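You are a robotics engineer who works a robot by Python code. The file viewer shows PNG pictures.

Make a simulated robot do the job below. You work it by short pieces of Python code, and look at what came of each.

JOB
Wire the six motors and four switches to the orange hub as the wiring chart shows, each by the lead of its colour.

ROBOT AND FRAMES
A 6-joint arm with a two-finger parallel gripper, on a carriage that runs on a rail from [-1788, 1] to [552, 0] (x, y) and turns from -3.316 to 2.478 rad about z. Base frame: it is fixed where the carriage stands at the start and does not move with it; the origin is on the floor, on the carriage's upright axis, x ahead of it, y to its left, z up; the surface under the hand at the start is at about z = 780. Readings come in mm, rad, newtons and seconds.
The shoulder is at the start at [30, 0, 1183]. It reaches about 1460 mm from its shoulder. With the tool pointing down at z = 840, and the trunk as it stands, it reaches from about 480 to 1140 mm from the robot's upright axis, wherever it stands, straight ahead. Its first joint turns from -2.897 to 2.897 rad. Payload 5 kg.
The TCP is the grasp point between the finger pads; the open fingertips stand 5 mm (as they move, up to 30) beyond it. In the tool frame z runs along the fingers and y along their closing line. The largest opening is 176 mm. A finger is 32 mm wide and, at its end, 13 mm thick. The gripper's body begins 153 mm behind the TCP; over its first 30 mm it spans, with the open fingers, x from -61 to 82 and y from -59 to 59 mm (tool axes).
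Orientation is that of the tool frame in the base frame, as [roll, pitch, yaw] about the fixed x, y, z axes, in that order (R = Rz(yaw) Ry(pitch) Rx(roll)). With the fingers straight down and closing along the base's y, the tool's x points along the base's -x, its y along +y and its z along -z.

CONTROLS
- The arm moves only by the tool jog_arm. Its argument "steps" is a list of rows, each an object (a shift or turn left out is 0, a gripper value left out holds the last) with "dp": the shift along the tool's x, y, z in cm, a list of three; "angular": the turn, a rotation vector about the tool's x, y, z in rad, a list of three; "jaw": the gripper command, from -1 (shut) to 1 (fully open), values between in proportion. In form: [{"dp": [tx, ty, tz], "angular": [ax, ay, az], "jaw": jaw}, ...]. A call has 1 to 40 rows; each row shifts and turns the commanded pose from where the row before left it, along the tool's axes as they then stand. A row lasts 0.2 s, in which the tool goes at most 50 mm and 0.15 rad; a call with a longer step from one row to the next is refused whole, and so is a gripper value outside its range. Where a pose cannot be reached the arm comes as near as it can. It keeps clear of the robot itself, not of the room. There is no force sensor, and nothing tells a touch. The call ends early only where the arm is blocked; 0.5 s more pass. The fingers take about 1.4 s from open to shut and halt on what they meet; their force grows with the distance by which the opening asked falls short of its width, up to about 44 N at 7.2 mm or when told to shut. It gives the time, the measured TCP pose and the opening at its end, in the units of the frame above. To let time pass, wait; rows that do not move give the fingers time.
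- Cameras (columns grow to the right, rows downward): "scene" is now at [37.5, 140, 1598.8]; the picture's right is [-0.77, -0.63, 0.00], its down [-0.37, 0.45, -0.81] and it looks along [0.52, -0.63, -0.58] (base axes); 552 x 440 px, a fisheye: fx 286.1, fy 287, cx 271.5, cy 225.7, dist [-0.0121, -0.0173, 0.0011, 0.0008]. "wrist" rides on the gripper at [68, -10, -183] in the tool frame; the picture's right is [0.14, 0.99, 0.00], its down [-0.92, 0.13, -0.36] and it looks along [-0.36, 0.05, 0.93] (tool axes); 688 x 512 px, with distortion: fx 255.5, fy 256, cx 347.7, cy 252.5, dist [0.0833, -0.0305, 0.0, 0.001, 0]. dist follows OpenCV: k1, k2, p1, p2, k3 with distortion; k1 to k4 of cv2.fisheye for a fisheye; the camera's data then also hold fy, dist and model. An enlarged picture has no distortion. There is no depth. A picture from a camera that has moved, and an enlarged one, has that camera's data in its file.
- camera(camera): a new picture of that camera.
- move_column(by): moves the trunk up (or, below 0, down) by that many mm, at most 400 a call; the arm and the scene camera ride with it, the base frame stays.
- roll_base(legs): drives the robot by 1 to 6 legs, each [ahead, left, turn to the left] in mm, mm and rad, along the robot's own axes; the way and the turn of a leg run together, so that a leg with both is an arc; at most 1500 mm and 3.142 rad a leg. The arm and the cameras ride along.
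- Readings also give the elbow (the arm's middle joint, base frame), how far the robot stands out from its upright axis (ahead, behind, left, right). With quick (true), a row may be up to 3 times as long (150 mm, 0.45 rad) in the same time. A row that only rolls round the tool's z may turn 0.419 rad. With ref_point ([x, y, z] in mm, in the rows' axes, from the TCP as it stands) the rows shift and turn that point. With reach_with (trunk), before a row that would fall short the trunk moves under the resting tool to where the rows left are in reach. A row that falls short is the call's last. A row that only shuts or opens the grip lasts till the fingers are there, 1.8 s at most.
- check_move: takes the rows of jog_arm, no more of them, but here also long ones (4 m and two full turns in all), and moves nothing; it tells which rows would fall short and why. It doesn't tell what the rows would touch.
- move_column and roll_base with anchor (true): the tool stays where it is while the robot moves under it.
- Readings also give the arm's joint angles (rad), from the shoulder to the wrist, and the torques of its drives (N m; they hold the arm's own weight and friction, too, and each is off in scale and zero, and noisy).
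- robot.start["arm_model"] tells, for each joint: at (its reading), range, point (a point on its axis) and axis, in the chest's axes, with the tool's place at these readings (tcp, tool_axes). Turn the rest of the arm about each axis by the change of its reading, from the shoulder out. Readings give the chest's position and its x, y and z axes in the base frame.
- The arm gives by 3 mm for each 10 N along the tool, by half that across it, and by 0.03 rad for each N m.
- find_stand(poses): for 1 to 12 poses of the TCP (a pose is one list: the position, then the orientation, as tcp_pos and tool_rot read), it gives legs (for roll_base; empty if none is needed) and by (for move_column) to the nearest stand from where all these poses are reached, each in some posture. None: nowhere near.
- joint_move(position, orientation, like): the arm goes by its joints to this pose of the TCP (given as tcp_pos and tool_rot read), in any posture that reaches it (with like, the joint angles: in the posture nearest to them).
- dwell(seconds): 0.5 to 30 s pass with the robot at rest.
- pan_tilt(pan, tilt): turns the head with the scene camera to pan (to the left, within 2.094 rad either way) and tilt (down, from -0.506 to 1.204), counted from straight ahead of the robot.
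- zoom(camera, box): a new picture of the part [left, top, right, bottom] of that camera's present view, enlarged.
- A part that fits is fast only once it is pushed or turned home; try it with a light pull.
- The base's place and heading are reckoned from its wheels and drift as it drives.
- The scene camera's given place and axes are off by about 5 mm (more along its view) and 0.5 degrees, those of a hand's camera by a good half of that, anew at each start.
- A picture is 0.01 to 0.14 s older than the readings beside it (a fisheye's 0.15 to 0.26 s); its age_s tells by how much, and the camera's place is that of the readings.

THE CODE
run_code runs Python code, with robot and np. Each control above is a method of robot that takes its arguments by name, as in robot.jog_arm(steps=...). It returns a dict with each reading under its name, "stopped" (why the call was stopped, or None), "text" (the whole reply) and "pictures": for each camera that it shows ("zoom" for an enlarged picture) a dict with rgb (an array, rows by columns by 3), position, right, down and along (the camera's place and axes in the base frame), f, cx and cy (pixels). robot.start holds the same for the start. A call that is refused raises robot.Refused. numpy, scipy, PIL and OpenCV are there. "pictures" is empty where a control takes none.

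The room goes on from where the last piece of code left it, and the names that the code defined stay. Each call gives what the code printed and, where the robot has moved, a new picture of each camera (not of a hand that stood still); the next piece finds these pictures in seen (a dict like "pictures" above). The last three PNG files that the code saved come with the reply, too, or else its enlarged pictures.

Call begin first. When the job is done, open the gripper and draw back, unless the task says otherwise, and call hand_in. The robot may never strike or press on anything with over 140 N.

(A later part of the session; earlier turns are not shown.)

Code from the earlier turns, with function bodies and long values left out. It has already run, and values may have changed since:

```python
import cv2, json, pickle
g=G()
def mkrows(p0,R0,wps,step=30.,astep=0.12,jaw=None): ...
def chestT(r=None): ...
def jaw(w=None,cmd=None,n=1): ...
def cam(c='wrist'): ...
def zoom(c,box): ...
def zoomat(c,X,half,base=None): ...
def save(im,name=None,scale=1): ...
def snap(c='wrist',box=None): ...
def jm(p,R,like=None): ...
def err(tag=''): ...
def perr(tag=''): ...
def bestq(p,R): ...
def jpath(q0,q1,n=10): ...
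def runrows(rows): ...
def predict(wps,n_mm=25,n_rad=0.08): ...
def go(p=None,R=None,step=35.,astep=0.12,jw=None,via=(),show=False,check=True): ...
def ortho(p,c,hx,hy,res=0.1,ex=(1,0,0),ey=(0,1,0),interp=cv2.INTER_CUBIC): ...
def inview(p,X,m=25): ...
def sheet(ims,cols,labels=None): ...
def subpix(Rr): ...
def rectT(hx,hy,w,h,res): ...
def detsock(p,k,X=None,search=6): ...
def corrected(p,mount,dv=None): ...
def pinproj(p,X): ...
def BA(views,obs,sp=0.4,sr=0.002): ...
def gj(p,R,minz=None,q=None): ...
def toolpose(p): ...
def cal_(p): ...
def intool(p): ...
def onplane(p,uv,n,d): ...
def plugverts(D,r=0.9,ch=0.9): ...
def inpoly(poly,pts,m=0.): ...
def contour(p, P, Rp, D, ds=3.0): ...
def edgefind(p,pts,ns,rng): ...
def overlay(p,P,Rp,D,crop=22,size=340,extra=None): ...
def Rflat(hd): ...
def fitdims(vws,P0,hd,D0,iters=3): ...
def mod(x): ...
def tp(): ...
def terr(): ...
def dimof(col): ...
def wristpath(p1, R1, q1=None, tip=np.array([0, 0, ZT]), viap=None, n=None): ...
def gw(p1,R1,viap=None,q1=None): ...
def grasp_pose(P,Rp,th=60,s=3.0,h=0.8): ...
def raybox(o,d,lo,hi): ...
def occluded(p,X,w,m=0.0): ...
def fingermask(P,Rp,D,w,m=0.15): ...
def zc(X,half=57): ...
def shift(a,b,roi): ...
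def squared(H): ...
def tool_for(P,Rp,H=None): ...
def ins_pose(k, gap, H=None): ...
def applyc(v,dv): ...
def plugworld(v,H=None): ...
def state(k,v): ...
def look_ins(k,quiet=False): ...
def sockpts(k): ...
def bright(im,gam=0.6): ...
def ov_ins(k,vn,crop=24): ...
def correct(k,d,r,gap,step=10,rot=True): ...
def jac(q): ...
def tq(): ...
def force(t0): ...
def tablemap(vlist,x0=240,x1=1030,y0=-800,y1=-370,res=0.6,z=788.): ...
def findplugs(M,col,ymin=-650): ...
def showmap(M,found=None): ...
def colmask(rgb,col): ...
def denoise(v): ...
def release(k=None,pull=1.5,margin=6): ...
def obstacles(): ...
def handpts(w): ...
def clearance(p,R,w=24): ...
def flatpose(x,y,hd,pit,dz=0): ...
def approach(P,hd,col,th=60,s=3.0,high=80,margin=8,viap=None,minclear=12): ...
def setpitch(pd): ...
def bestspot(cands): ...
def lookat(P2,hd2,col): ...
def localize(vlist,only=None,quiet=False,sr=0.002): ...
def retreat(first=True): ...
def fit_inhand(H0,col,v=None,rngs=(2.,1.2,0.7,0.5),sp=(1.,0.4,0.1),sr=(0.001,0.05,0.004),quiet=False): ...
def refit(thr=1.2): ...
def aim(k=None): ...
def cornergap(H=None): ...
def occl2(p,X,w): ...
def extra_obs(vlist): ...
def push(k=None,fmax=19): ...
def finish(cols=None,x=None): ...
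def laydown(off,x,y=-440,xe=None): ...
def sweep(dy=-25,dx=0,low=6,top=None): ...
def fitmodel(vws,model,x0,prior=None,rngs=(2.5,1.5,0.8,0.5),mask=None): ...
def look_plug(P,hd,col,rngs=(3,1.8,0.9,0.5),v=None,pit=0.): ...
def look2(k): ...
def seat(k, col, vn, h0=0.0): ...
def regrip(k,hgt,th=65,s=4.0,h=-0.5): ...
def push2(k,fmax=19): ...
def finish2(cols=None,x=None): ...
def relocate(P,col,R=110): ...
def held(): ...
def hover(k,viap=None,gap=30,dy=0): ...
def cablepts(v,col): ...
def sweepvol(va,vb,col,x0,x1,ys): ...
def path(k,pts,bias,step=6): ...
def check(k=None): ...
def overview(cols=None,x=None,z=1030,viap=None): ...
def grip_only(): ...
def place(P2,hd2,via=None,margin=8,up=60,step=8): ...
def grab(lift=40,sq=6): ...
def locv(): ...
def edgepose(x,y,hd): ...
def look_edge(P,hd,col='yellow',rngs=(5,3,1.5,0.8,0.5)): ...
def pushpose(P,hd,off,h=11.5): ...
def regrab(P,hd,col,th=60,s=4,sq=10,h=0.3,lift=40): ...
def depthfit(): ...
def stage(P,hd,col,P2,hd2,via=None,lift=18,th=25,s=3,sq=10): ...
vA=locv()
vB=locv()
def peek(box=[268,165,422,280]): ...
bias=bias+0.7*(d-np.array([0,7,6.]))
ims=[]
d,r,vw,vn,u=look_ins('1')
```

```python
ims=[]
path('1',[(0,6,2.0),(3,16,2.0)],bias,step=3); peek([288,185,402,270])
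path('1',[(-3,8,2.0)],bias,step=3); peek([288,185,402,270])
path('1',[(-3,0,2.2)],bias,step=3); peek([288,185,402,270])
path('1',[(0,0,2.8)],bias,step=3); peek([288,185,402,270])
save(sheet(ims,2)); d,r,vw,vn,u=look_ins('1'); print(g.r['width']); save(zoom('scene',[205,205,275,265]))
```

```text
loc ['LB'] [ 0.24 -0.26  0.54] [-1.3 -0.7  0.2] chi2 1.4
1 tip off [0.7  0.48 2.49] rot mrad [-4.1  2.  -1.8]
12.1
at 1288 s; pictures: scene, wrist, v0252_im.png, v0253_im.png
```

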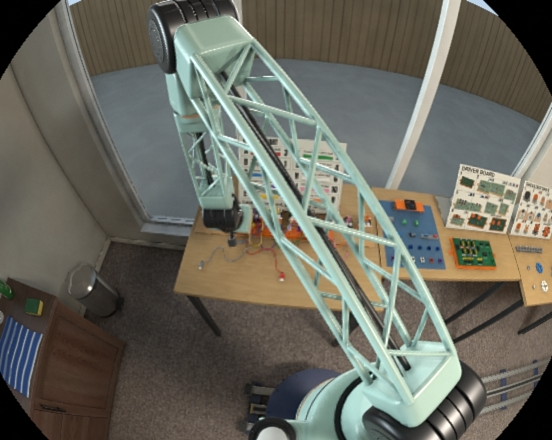

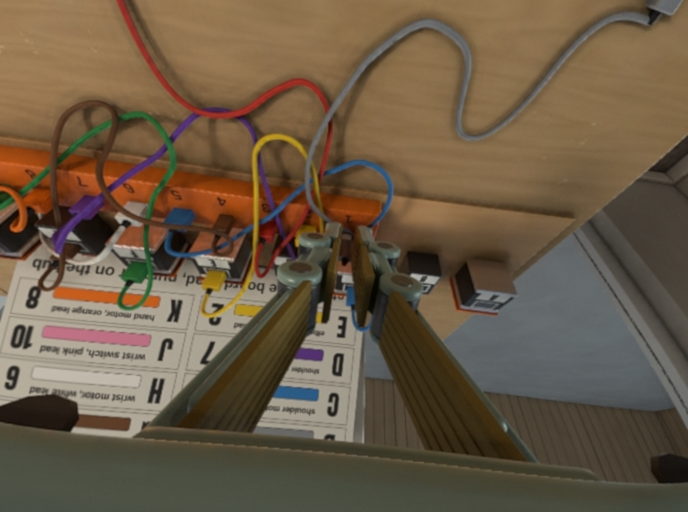

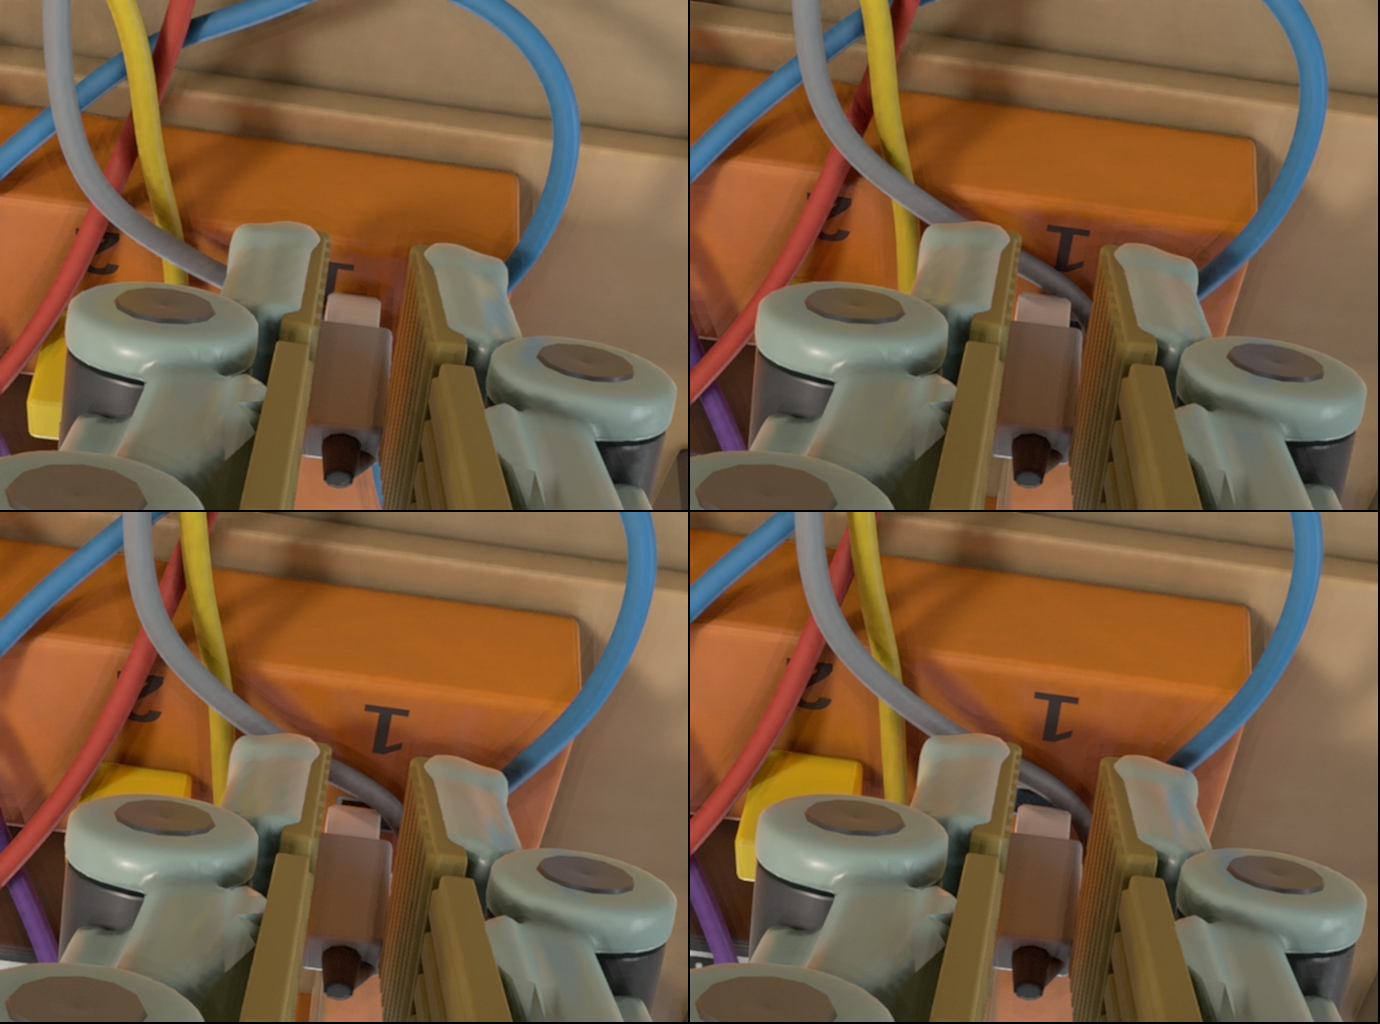

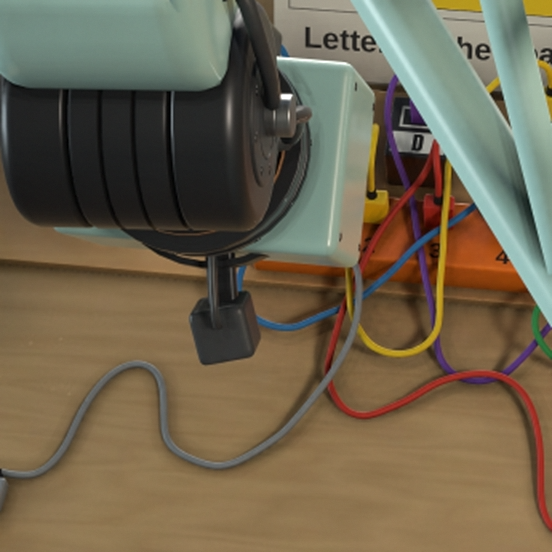

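```python
g.k='1'; g.ov=[]; ims=[]
correct('1',np.r_[0.8*d[:2],d[2]],r,1.0,rot=False); g.t0=tq(); g.z0=g.cmd[0][2]-1.0; peek([298,205,392,275])
def pstep(c,k='1'):
    p=g.cmd[0].copy(); p[2]=g.z0+c; runrows(mkrows(g.cmd[0],g.cmd[1],[(p,g.cmd[1])],2)); g.cmd=(p,g.cmd[1])
    d,r,vw,vn,u=look_ins(k,quiet=True); F=force(g.t0); de=d[2]-0.93*d[1]; print(c,d.round(2),'eff %.2f'%de,'F',F.round(1),u); peek([298,205,392,275]); return de,F
for c in (-2,-4.5,-7):
    de,F=pstep(c)
    if de<-3.8: break
save(sheet(ims,2))
```

```text
-2 [-0.1   0.19  0.75] eff 0.57 F [-0.3 -0.7  3. ] ['LB']
-4.5 [-0.54 -1.14 -2.71] eff -1.65 F [ 0.6 -3.4  1.2] []
-7 [-1.16  0.76 -2.79] eff -3.50 F [ 1.1 -1.   3.5] []
at 1291 s; pictures: scene, wrist, v0254_im.png
```

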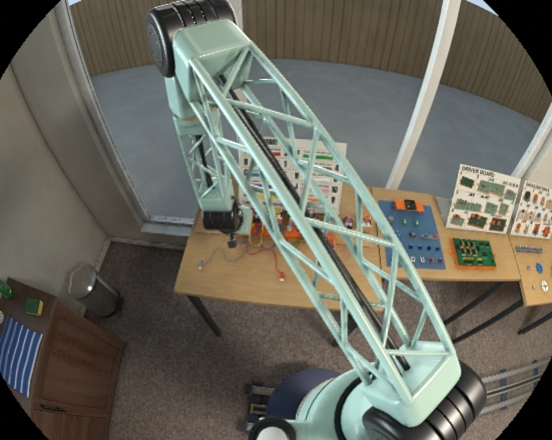

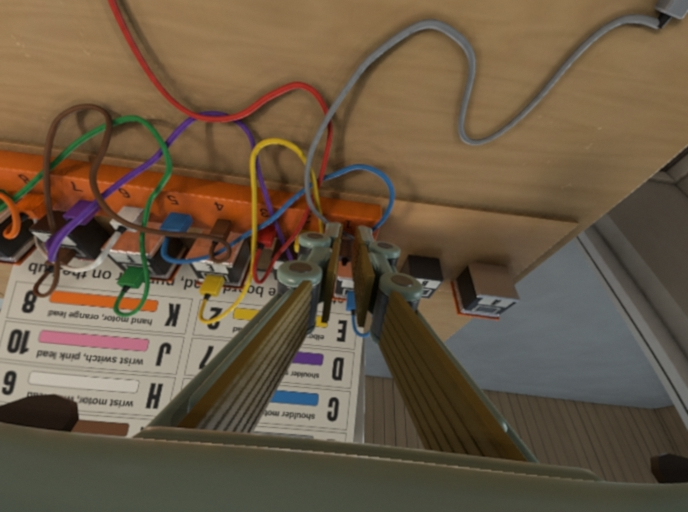

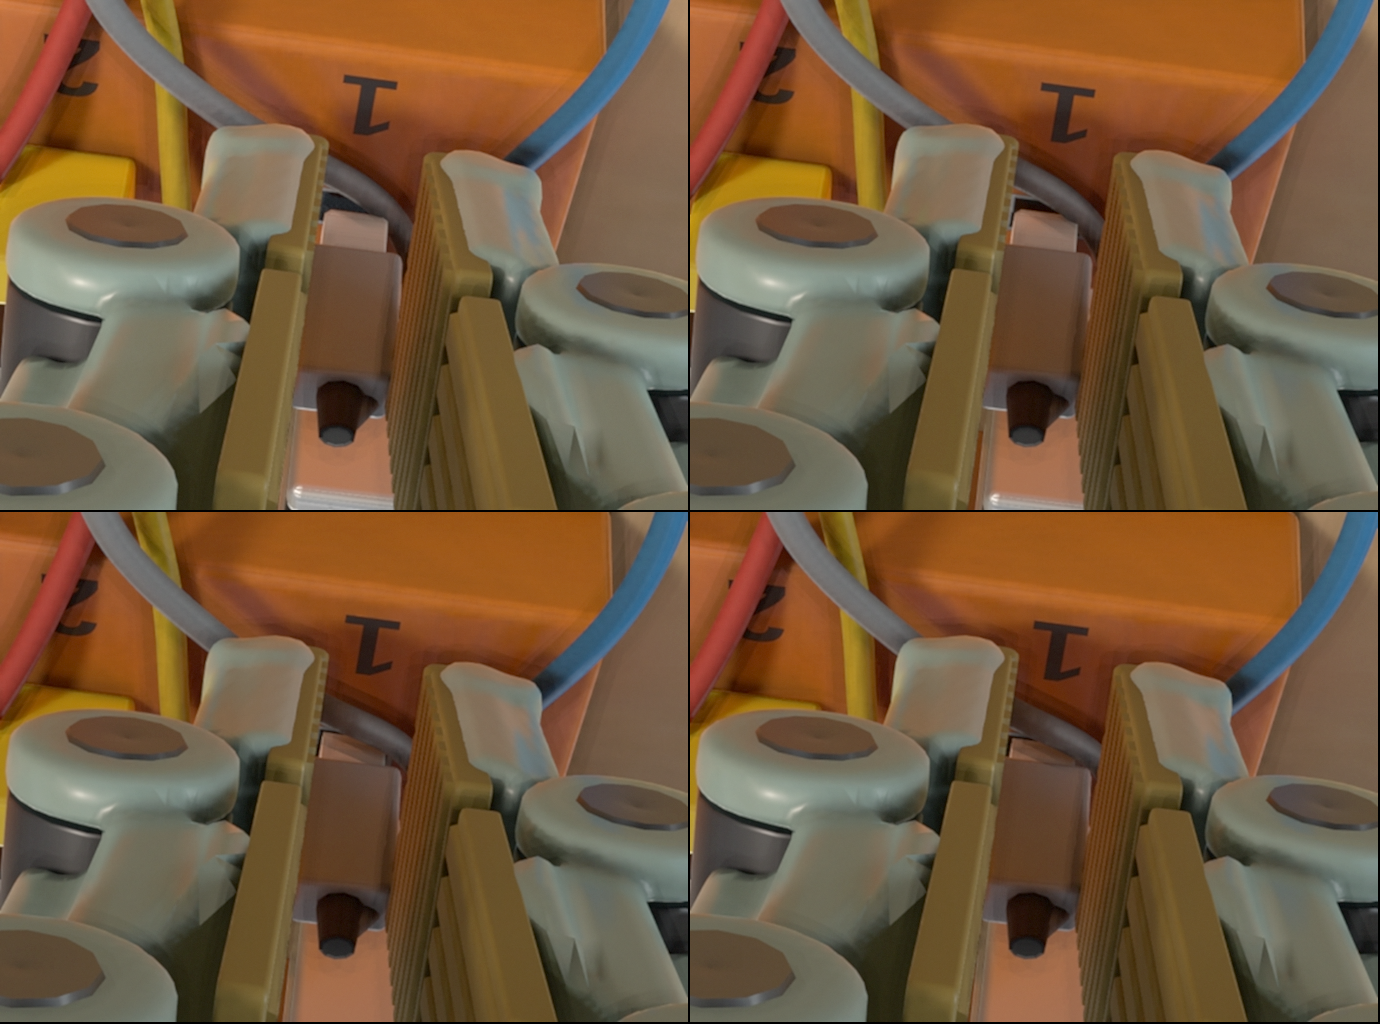

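```python
ims=[]
for c in (-9,-11,-13,-15):
    de,F=pstep(c)
    if F[2]>13: break
save(sheet(ims,2))
```

```text
-9 [-0.58  0.29 -3.69] eff -3.96 F [ 1.5 -2.2  6.4] []
-11 [ 0.53 -0.15 -5.79] eff -5.65 F [ 1.  -1.4  5. ] []
-13 [ 0.22  0.27 -8.73] eff -8.98 F [ 2.5 -3.4  3.8] []
-15 [-0.05  0.5  -9.06] eff -9.53 F [ 1.2 -2.   8.5] []
at 1293 s; pictures: scene, wrist, v0255_im.png
```

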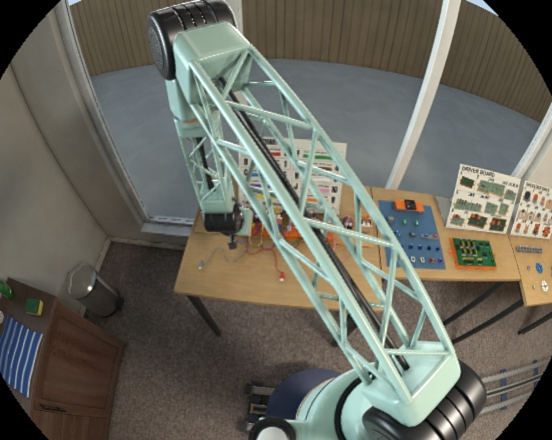

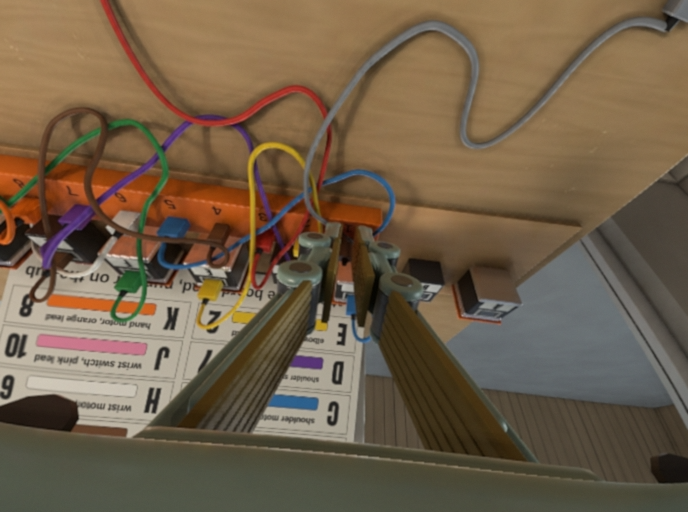

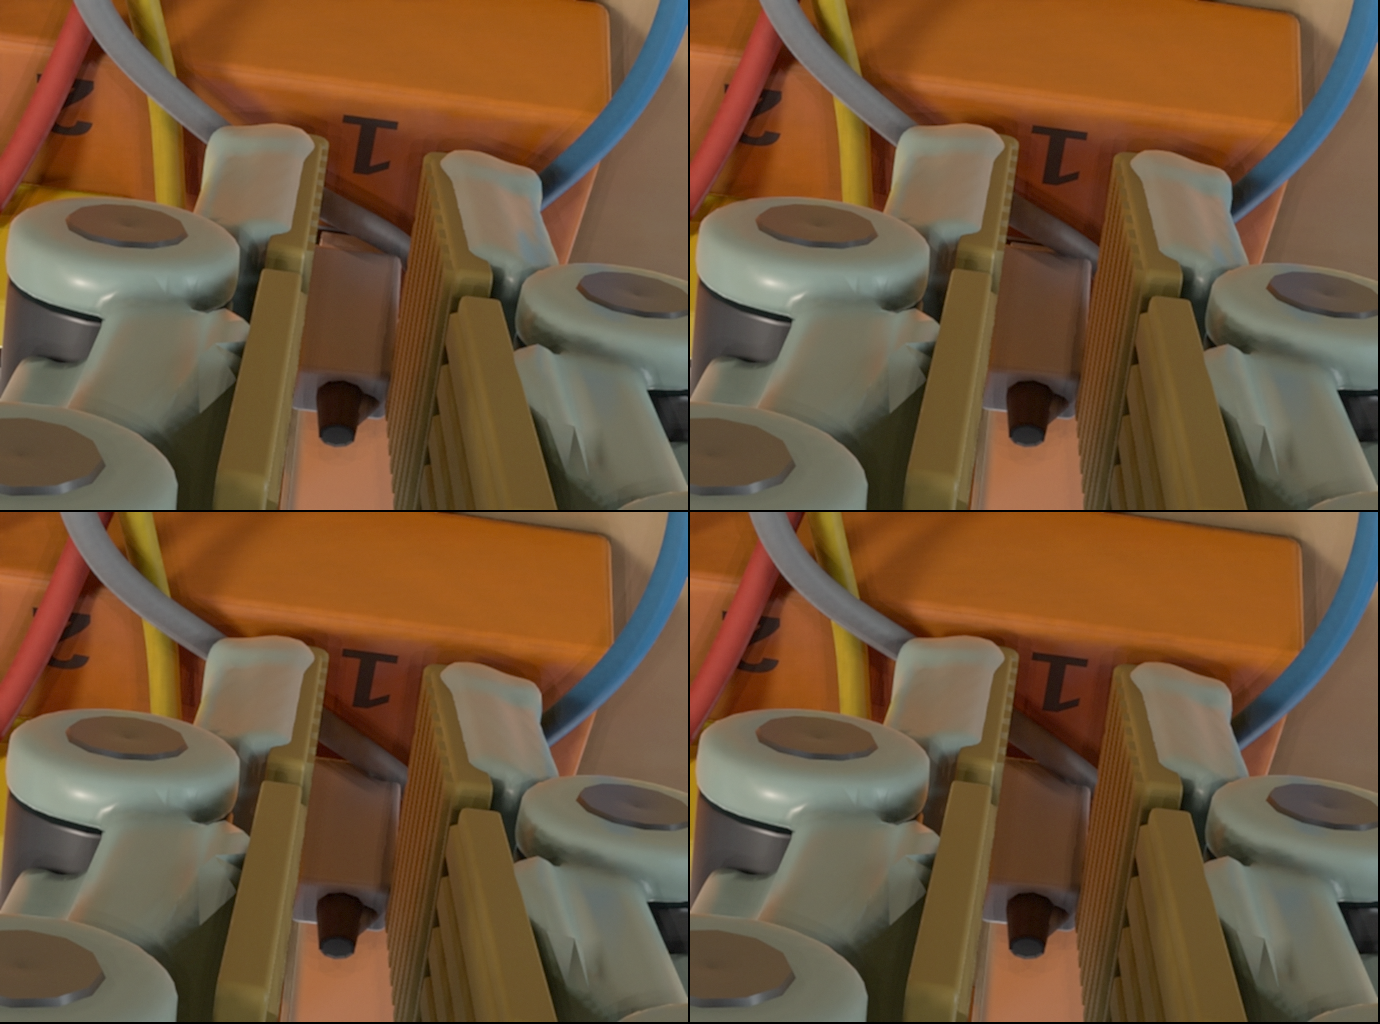

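```python
ims=[]
for c in (-17,-19):
    de,F=pstep(c)
    if F[2]>16: break
def tm(a,b,box):
    x0,y0,x1,y1=box; T=a[y0:y1,x0:x1,0].astype(np.float32); S=b[y0-25:y1+25,x0-25:x1+25,0].astype(np.float32)
    i,j,s_=subpix(cv2.matchTemplate(S,T,cv2.TM_CCOEFF_NORMED)); return round(i-25,2),round(j-25,2),round(s_,2)
if len(ims)>1: print(tm(ims[0],ims[1],(335,135,410,205)))
save(sheet(ims,2))
```

```text
-17 [-0.05  0.46 -9.2 ] eff -9.62 F [ 0.2  0.3 14.7] []
-19 [ 0.01  0.58 -9.28] eff -9.82 F [-0.9  1.  20. ] []
(np.float64(-0.24), np.float64(1.01), np.float32(0.99))
at 1293 s; pictures: scene, wrist, v0256_im.png
```

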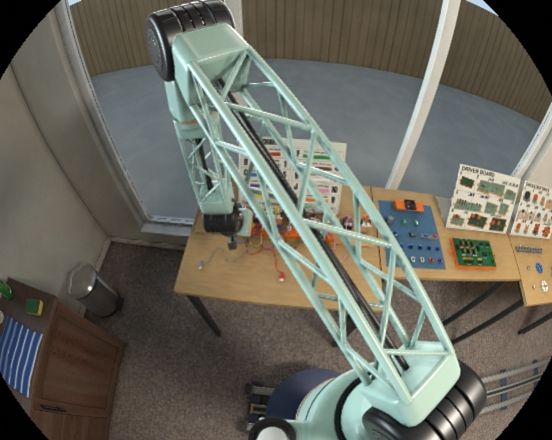

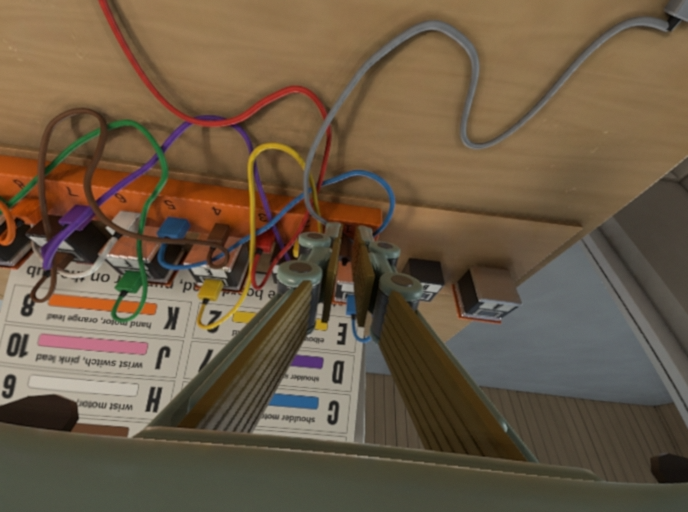

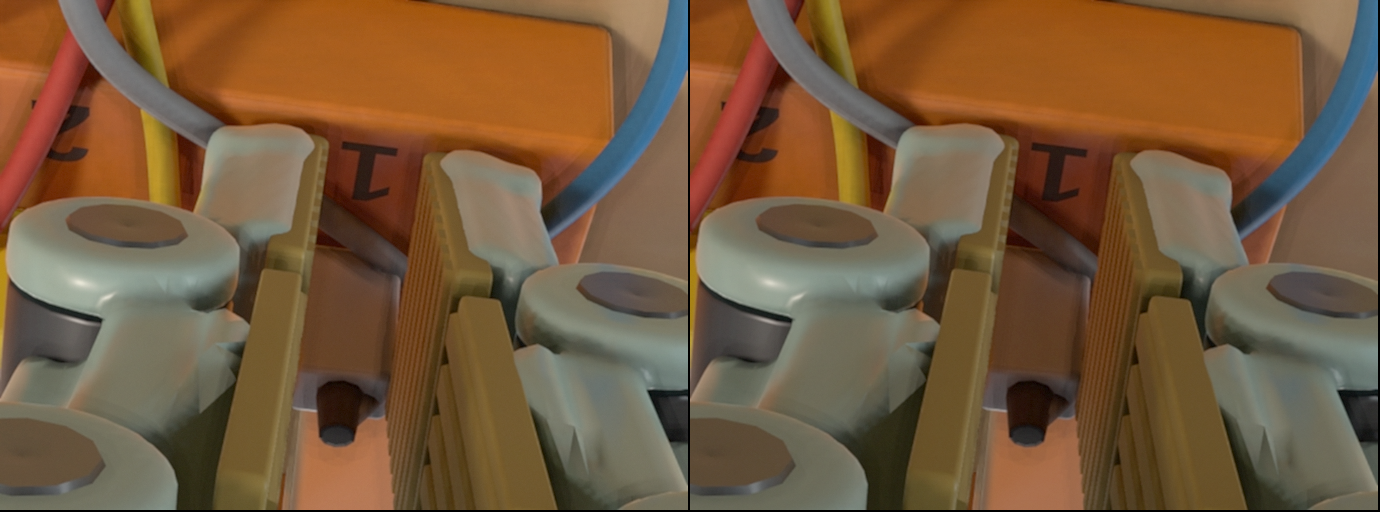

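```python
g.z0-=3.3; g.ov=[]; release('1',pull=1.5)
vw,vn,u=look2('1'); x,info,o=seat('1','grey',vn,0.0); print(x,info['inl'],u); save(bright(vn['rgb'],0.7))
retreat(); f=overview(['grey','red'],820)
```

```text
pull [ 0.42  0.87 -9.24] F [ 2.6  0.1 -1.4]
go err [-0.49  1.08  4.51] [-14.1  -0.6  -4.3] mrad
[-0.17 -0.47] 0.6451612903225806 []
grey [([935.0, -498.0], 0, 73, 22.2, 12.6)]
red [([631.0, -488.0], 0, -22, 17.4, 17.4)]
at 1307 s; pictures: scene, wrist, v0257_im.png, v0258_im.png, v0259_im.png
```

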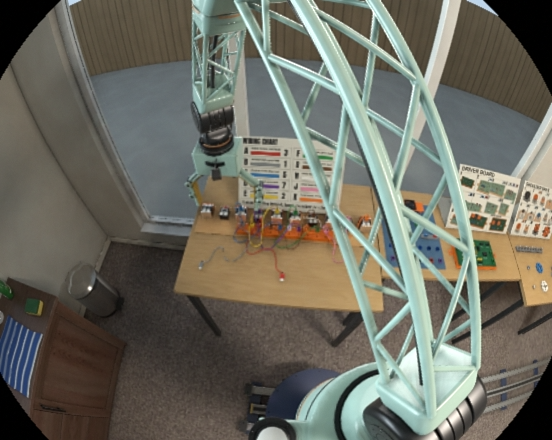

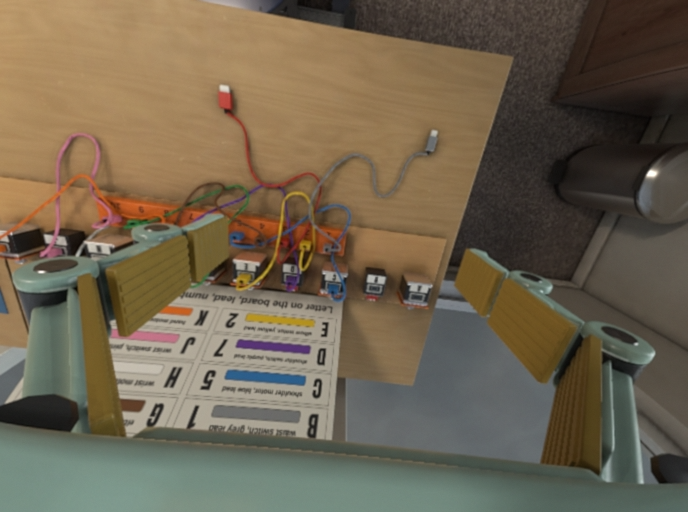

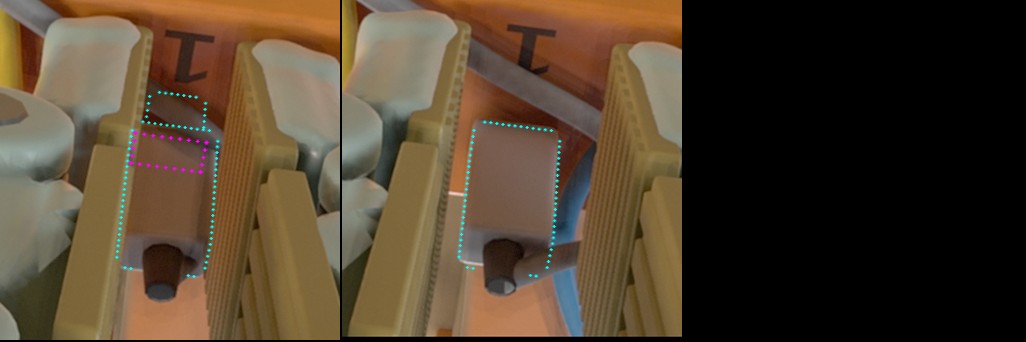

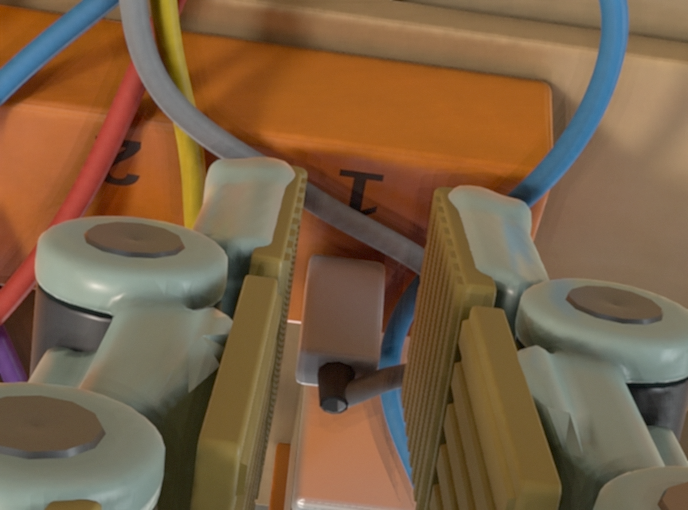

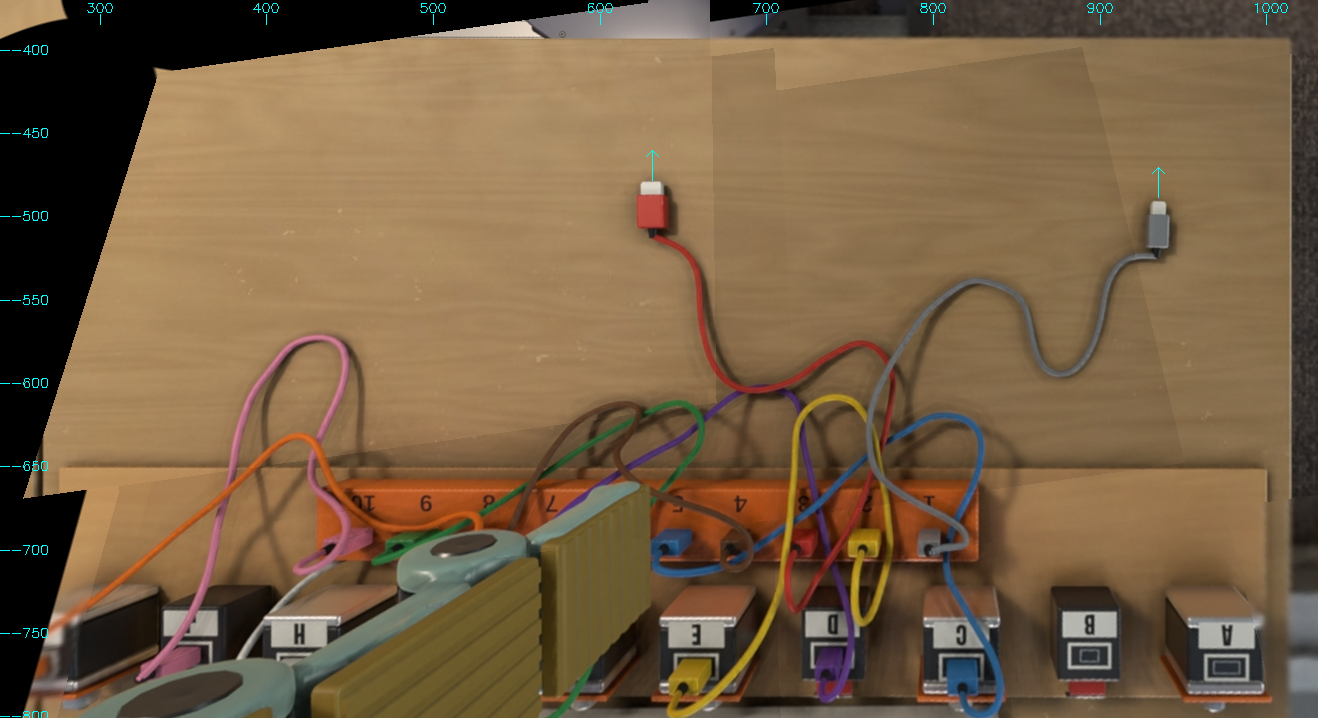

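```python
bestspot([([935,-498],0),([925,-430],-20),([930,-425],-10),([940,-430],-25)])
g.ov=[]; P,hd,info=lookat(np.array([935,-498.]),0,'grey')
P,hd=stage(P,hd,'grey',np.array([935,-428.]),-22,th=20,s=2); print(P,hd)
```

```text
[935, -498] 0 (54, 16, 'A')
[925, -430] -20 (89, 37, 'plug1')
[930, -425] -10 (92, 39, 'plug1')
[940, -430] -25 (98, 41, 'plug1')
plug [ 936.67 -499.47   -1.88    0.  ] inl 0.96 n 187
clearance (249, 134, 'plug1')
plug [ 936.12 -499.52   -2.07    0.  ] inl 1.00 n 139
plug [ 937.3  -499.69   -2.12    0.  ] inl 0.97 n 139
plug [ 936.6  -499.83   -2.2     0.  ] inl 0.95 n 138
plug [ 936.93 -500.04   -2.16    0.  ] inl 0.99 n 133
in tool [ 2.79  0.26 32.39] want [ 2.23 -0.01 31.84] dtq [ 0.65 -0.37 -0.58  0.14  0.14 -0.02] z meas-cmd 0.7446839177622451
width 11.8
inhand d [-0.02  0.04 -0.02  0.02  1.56  0.02] inl 0.93 n 56
inhand d [ 0.09 -0.04 -0.01  0.01  2.15  0.15] inl 1.00 n 60
inhand d [ 0.01  0.01 -0.01  0.    0.16  0.  ] inl 0.98 n 59
inhand d [ 0.12 -0.24 -0.   -0.01  7.86 -0.13] inl 0.91 n 57
H [ 2.14  0.19 34.2 ] pitch 26.6 corner gap -10.2
plug [ 930.23 -437.77  -23.44    0.  ] inl 1.00 n 138
clearance 60 (88, 35, 'plug1') 55 (114, 56, 'plug1')
[ 930.23 -437.77  784.3 ] -23.436733568598964
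at 1324 s; pictures: scene, wrist, v0260_im.png
```

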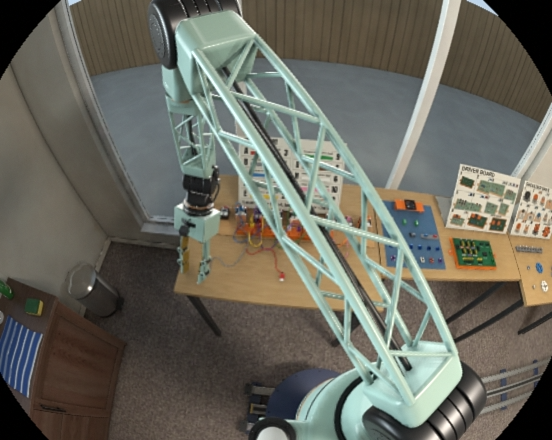

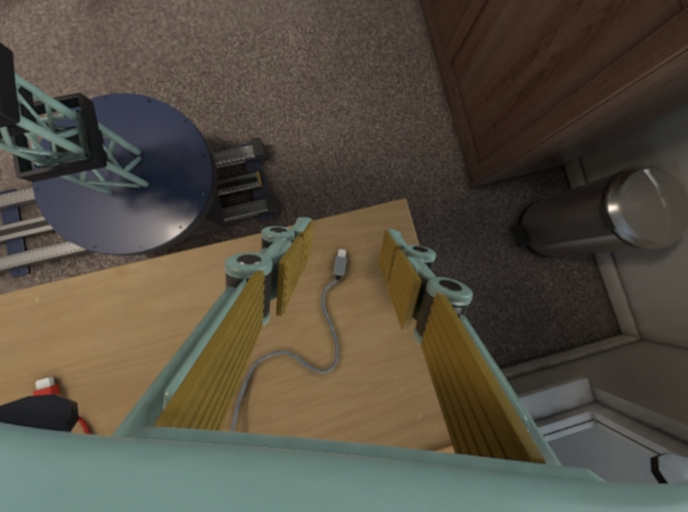

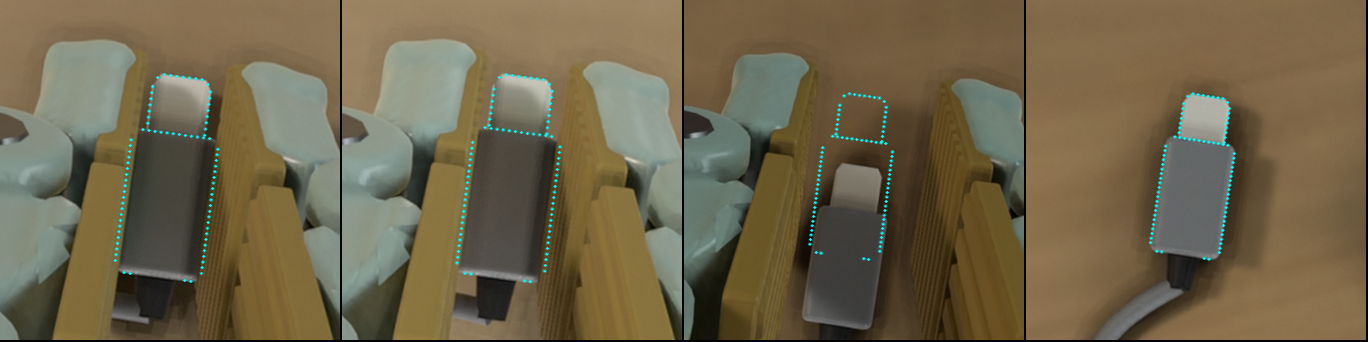

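```python
approach(P,hd,'grey',th=60,s=4,high=70); g.pk['h']=0.4; grab(sq=10); save(sheet(g.ov,4))
```

```text
clearance (88, 36, 'plug1')
plug [ 929.86 -438.73  -23.23    0.  ] inl 1.00 n 133
plug [ 930.12 -438.3   -23.37    0.  ] inl 1.00 n 132
plug [ 931.15 -438.23  -23.33    0.  ] inl 1.00 n 133
plug [ 929.57 -438.46  -23.29    0.  ] inl 1.00 n 132
in tool [-5.42  0.03 40.37] want [-4.67 -0.02 41.23] dtq [ 0.15  0.83  0.31  0.03  0.18 -0.07] z meas-cmd 0.6435935394490571
width 12.0
inhand d [-0.1   0.02 -0.02  0.01 -0.07  0.1 ] inl 1.00 n 51
inhand d [ 0.01  0.01 -0.01  0.01 -0.04  0.06] inl 1.00 n 52
inhand d [ 0.01 -0.03 -0.01  0.01  0.23  0.03] inl 0.98 n 51
inhand d [ 0.02 -0.07  0.01  0.01  0.56  0.04] inl 1.00 n 52
H [-5.44 -0.09 40.42] pitch 60.5 corner gap -0.9
at 1335 s; pictures: scene, wrist, v0261_im.png
```

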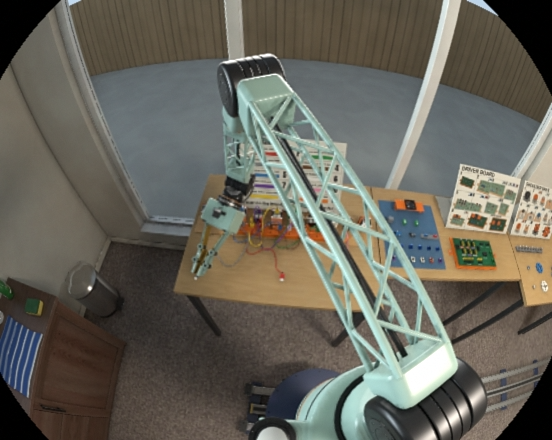

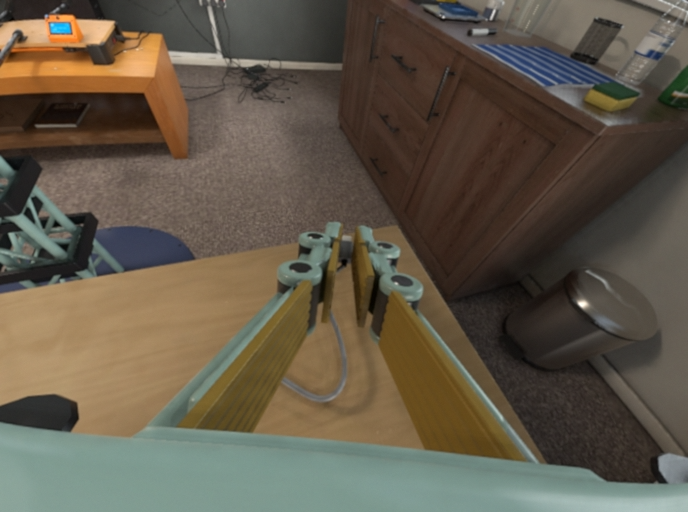

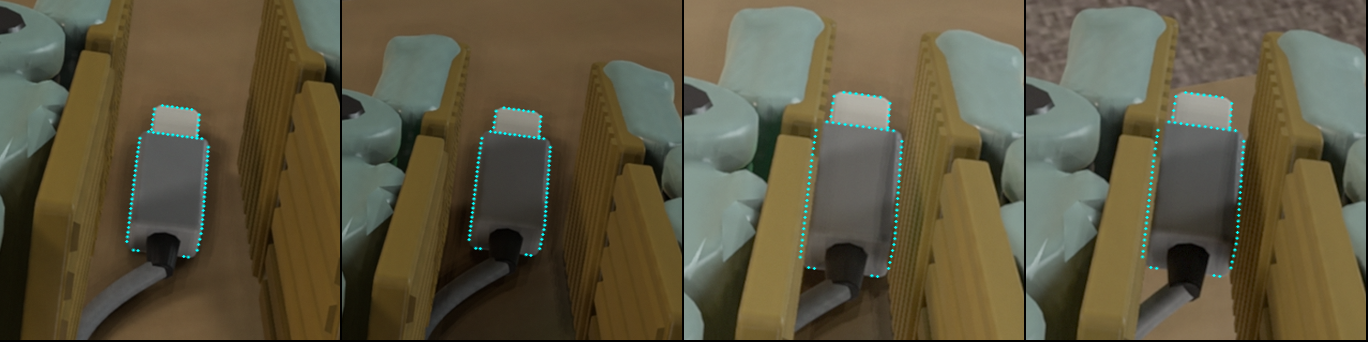

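```python
hover('B',viap=[[925,-470,900],[895,-650,930]],gap=50)
```

```text
inhand d [-0.1   0.01  0.01  0.   -0.27 -0.05] inl 0.82 n 51
loc ['A', 'B', 'LA', 'LB', 'IB'] [0.2 0.8 1.4] [0.4 0.  0.2] chi2 12.5
B tip off [ 1.33  1.38 51.24] rot mrad [ 3.7 -0.7  0.3]
corner gap -0.9
at 1340 s; pictures: scene, wrist, v0262_im.png, v0263_im.png
```

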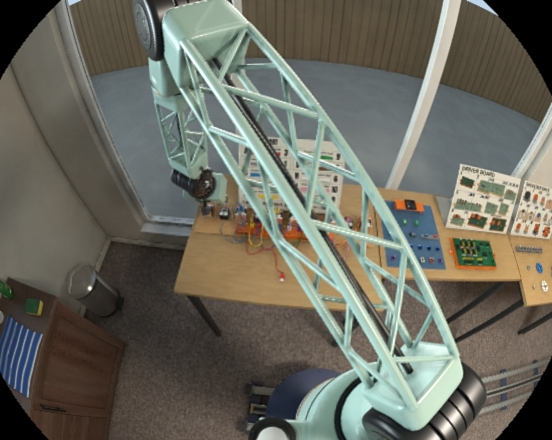

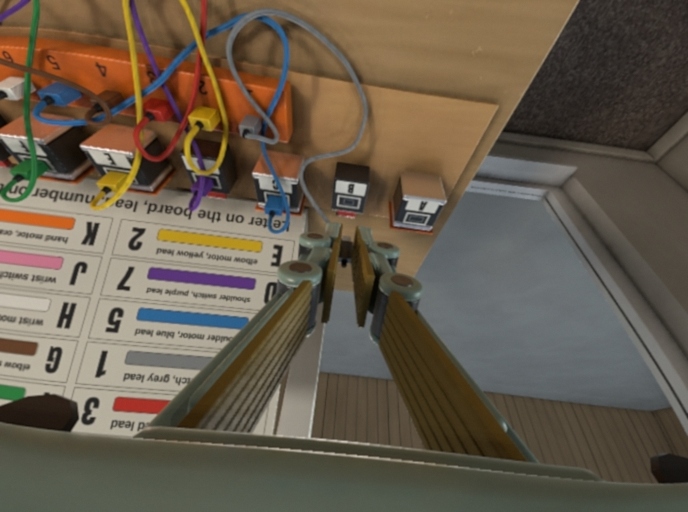

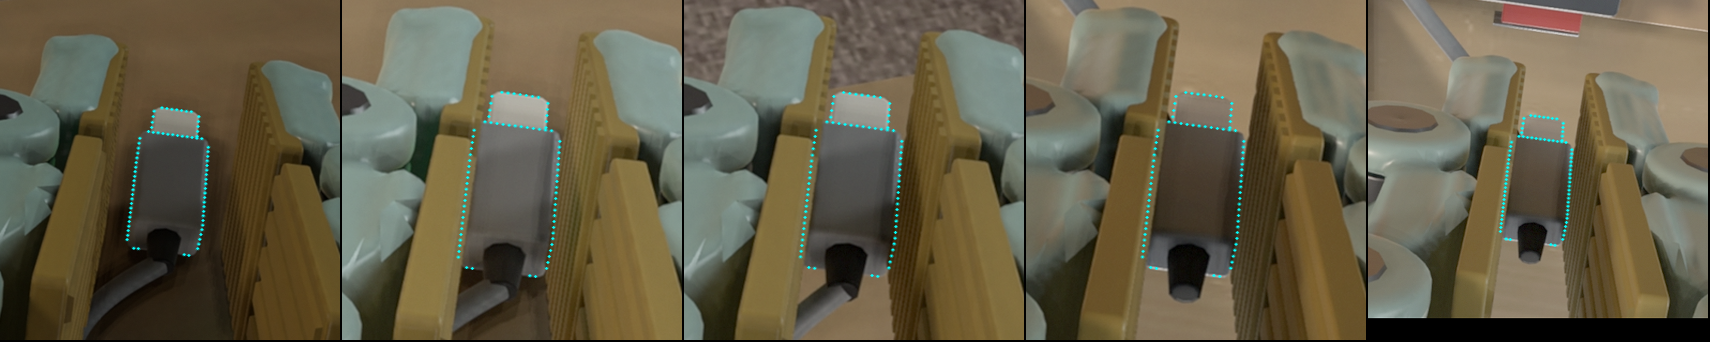

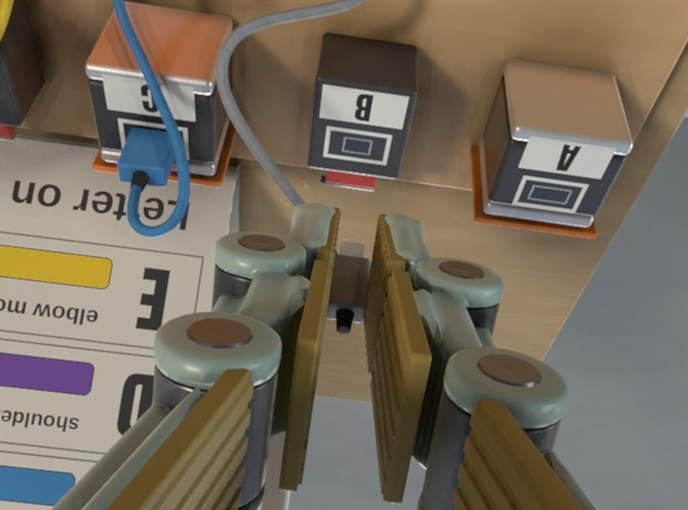

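```python
bias=np.array([1.0,1.0,1.0]); ims=[]
path('B',[(-8,0,25),(-8,0,12)],bias,step=6); peek([288,185,402,270])
path('B',[(4,0,9),(0,0,8)],bias,step=4); peek([288,185,402,270])
save(sheet(ims,2)); d,r,vw,vn,u=look_ins('B'); g.last=(d,r); g.k='B'; save(zoom('scene',[190,190,250,245]))
```

```text
loc ['LA', 'LB', 'LB', 'IB'] [ 0.79 -0.16 -0.46] [ 1.1 -1.6  0.5] chi2 4.8
B tip off [ 0.62 -1.23  6.2 ] rot mrad [-0.2 -4.4  0.2]
at 1344 s; pictures: scene, wrist, v0264_im.png, v0265_im.png
```

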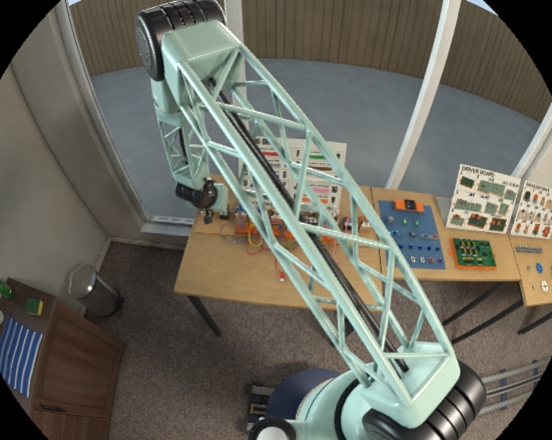

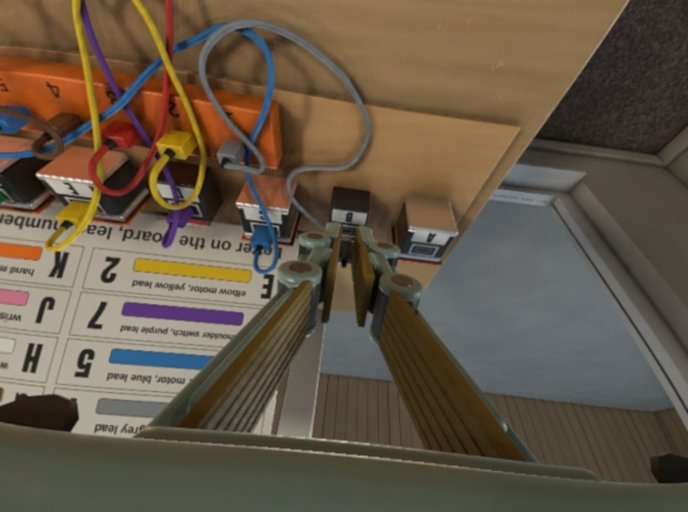

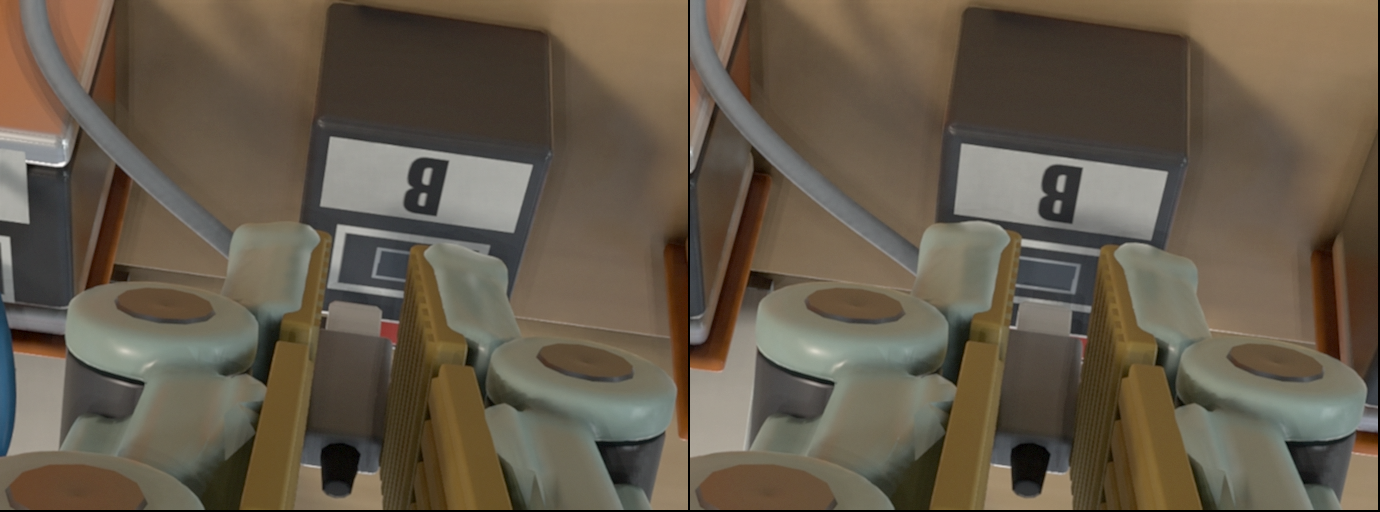

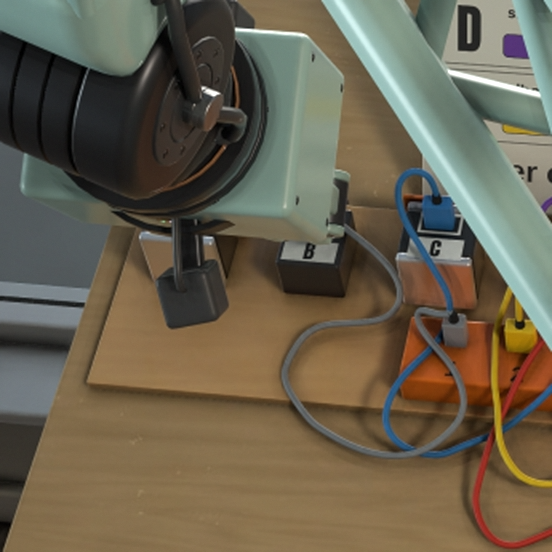

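```python
aim(); dep=push(); print(dep); save(sheet(g.ov,4)); save(bright(g.vn['rgb'],0.65))
```

```text
loc ['LA', 'LB', 'LB'] [-0.12 -0.2   0.47] [-0.8 -0.7 -0.9] chi2 1.9
B tip off [-0.36 -1.34  3.08] rot mrad [-3.  -1.7 -0.5]
loc ['LA', 'LB', 'LB'] [-0.72  0.18  1.83] [-2.3  1.   0.2] chi2 11.2
B tip off [0.22 0.31 3.17] rot mrad [-3.7 -1.2 -2.5]
-2 [ 0.04 -0.09 -1.43] eff -1.35 F [0.4 0.4 2.8] ['A', 'LA']
-5 [-0.01  0.03 -2.62] eff -2.65 F [0.4 0.3 5.2] ['LA', 'LB', 'LB']
-8 [ 0.16 -0.16 -4.5 ] eff -4.35 F [-0.1  0.5  8.9] ['A', 'LA', 'LB', 'LB']
-11 [ 0.32 -0.17 -7.61] eff -7.45 F [ 1.  -0.4  8.1] ['A', 'LA', 'LB', 'LB']
-13.5 [ 0.32 -0.25 -8.88] eff -8.65 F [-0.6  0.4 11.3] ['A', 'LA', 'LB', 'LB']
-15.5 [ 0.33 -0.17 -8.91] eff -8.75 F [ 2.2 -1.8 13.4] ['A', 'LA', 'LB', 'LB']
-17.5 [ 0.64 -0.95 -9.82] eff -8.93 F [ 2.2 -1.1 21. ] ['A', 'LA']
-8.930303943638307
at 1350 s; pictures: scene, wrist, v0266_im.png, v0267_im.png
```

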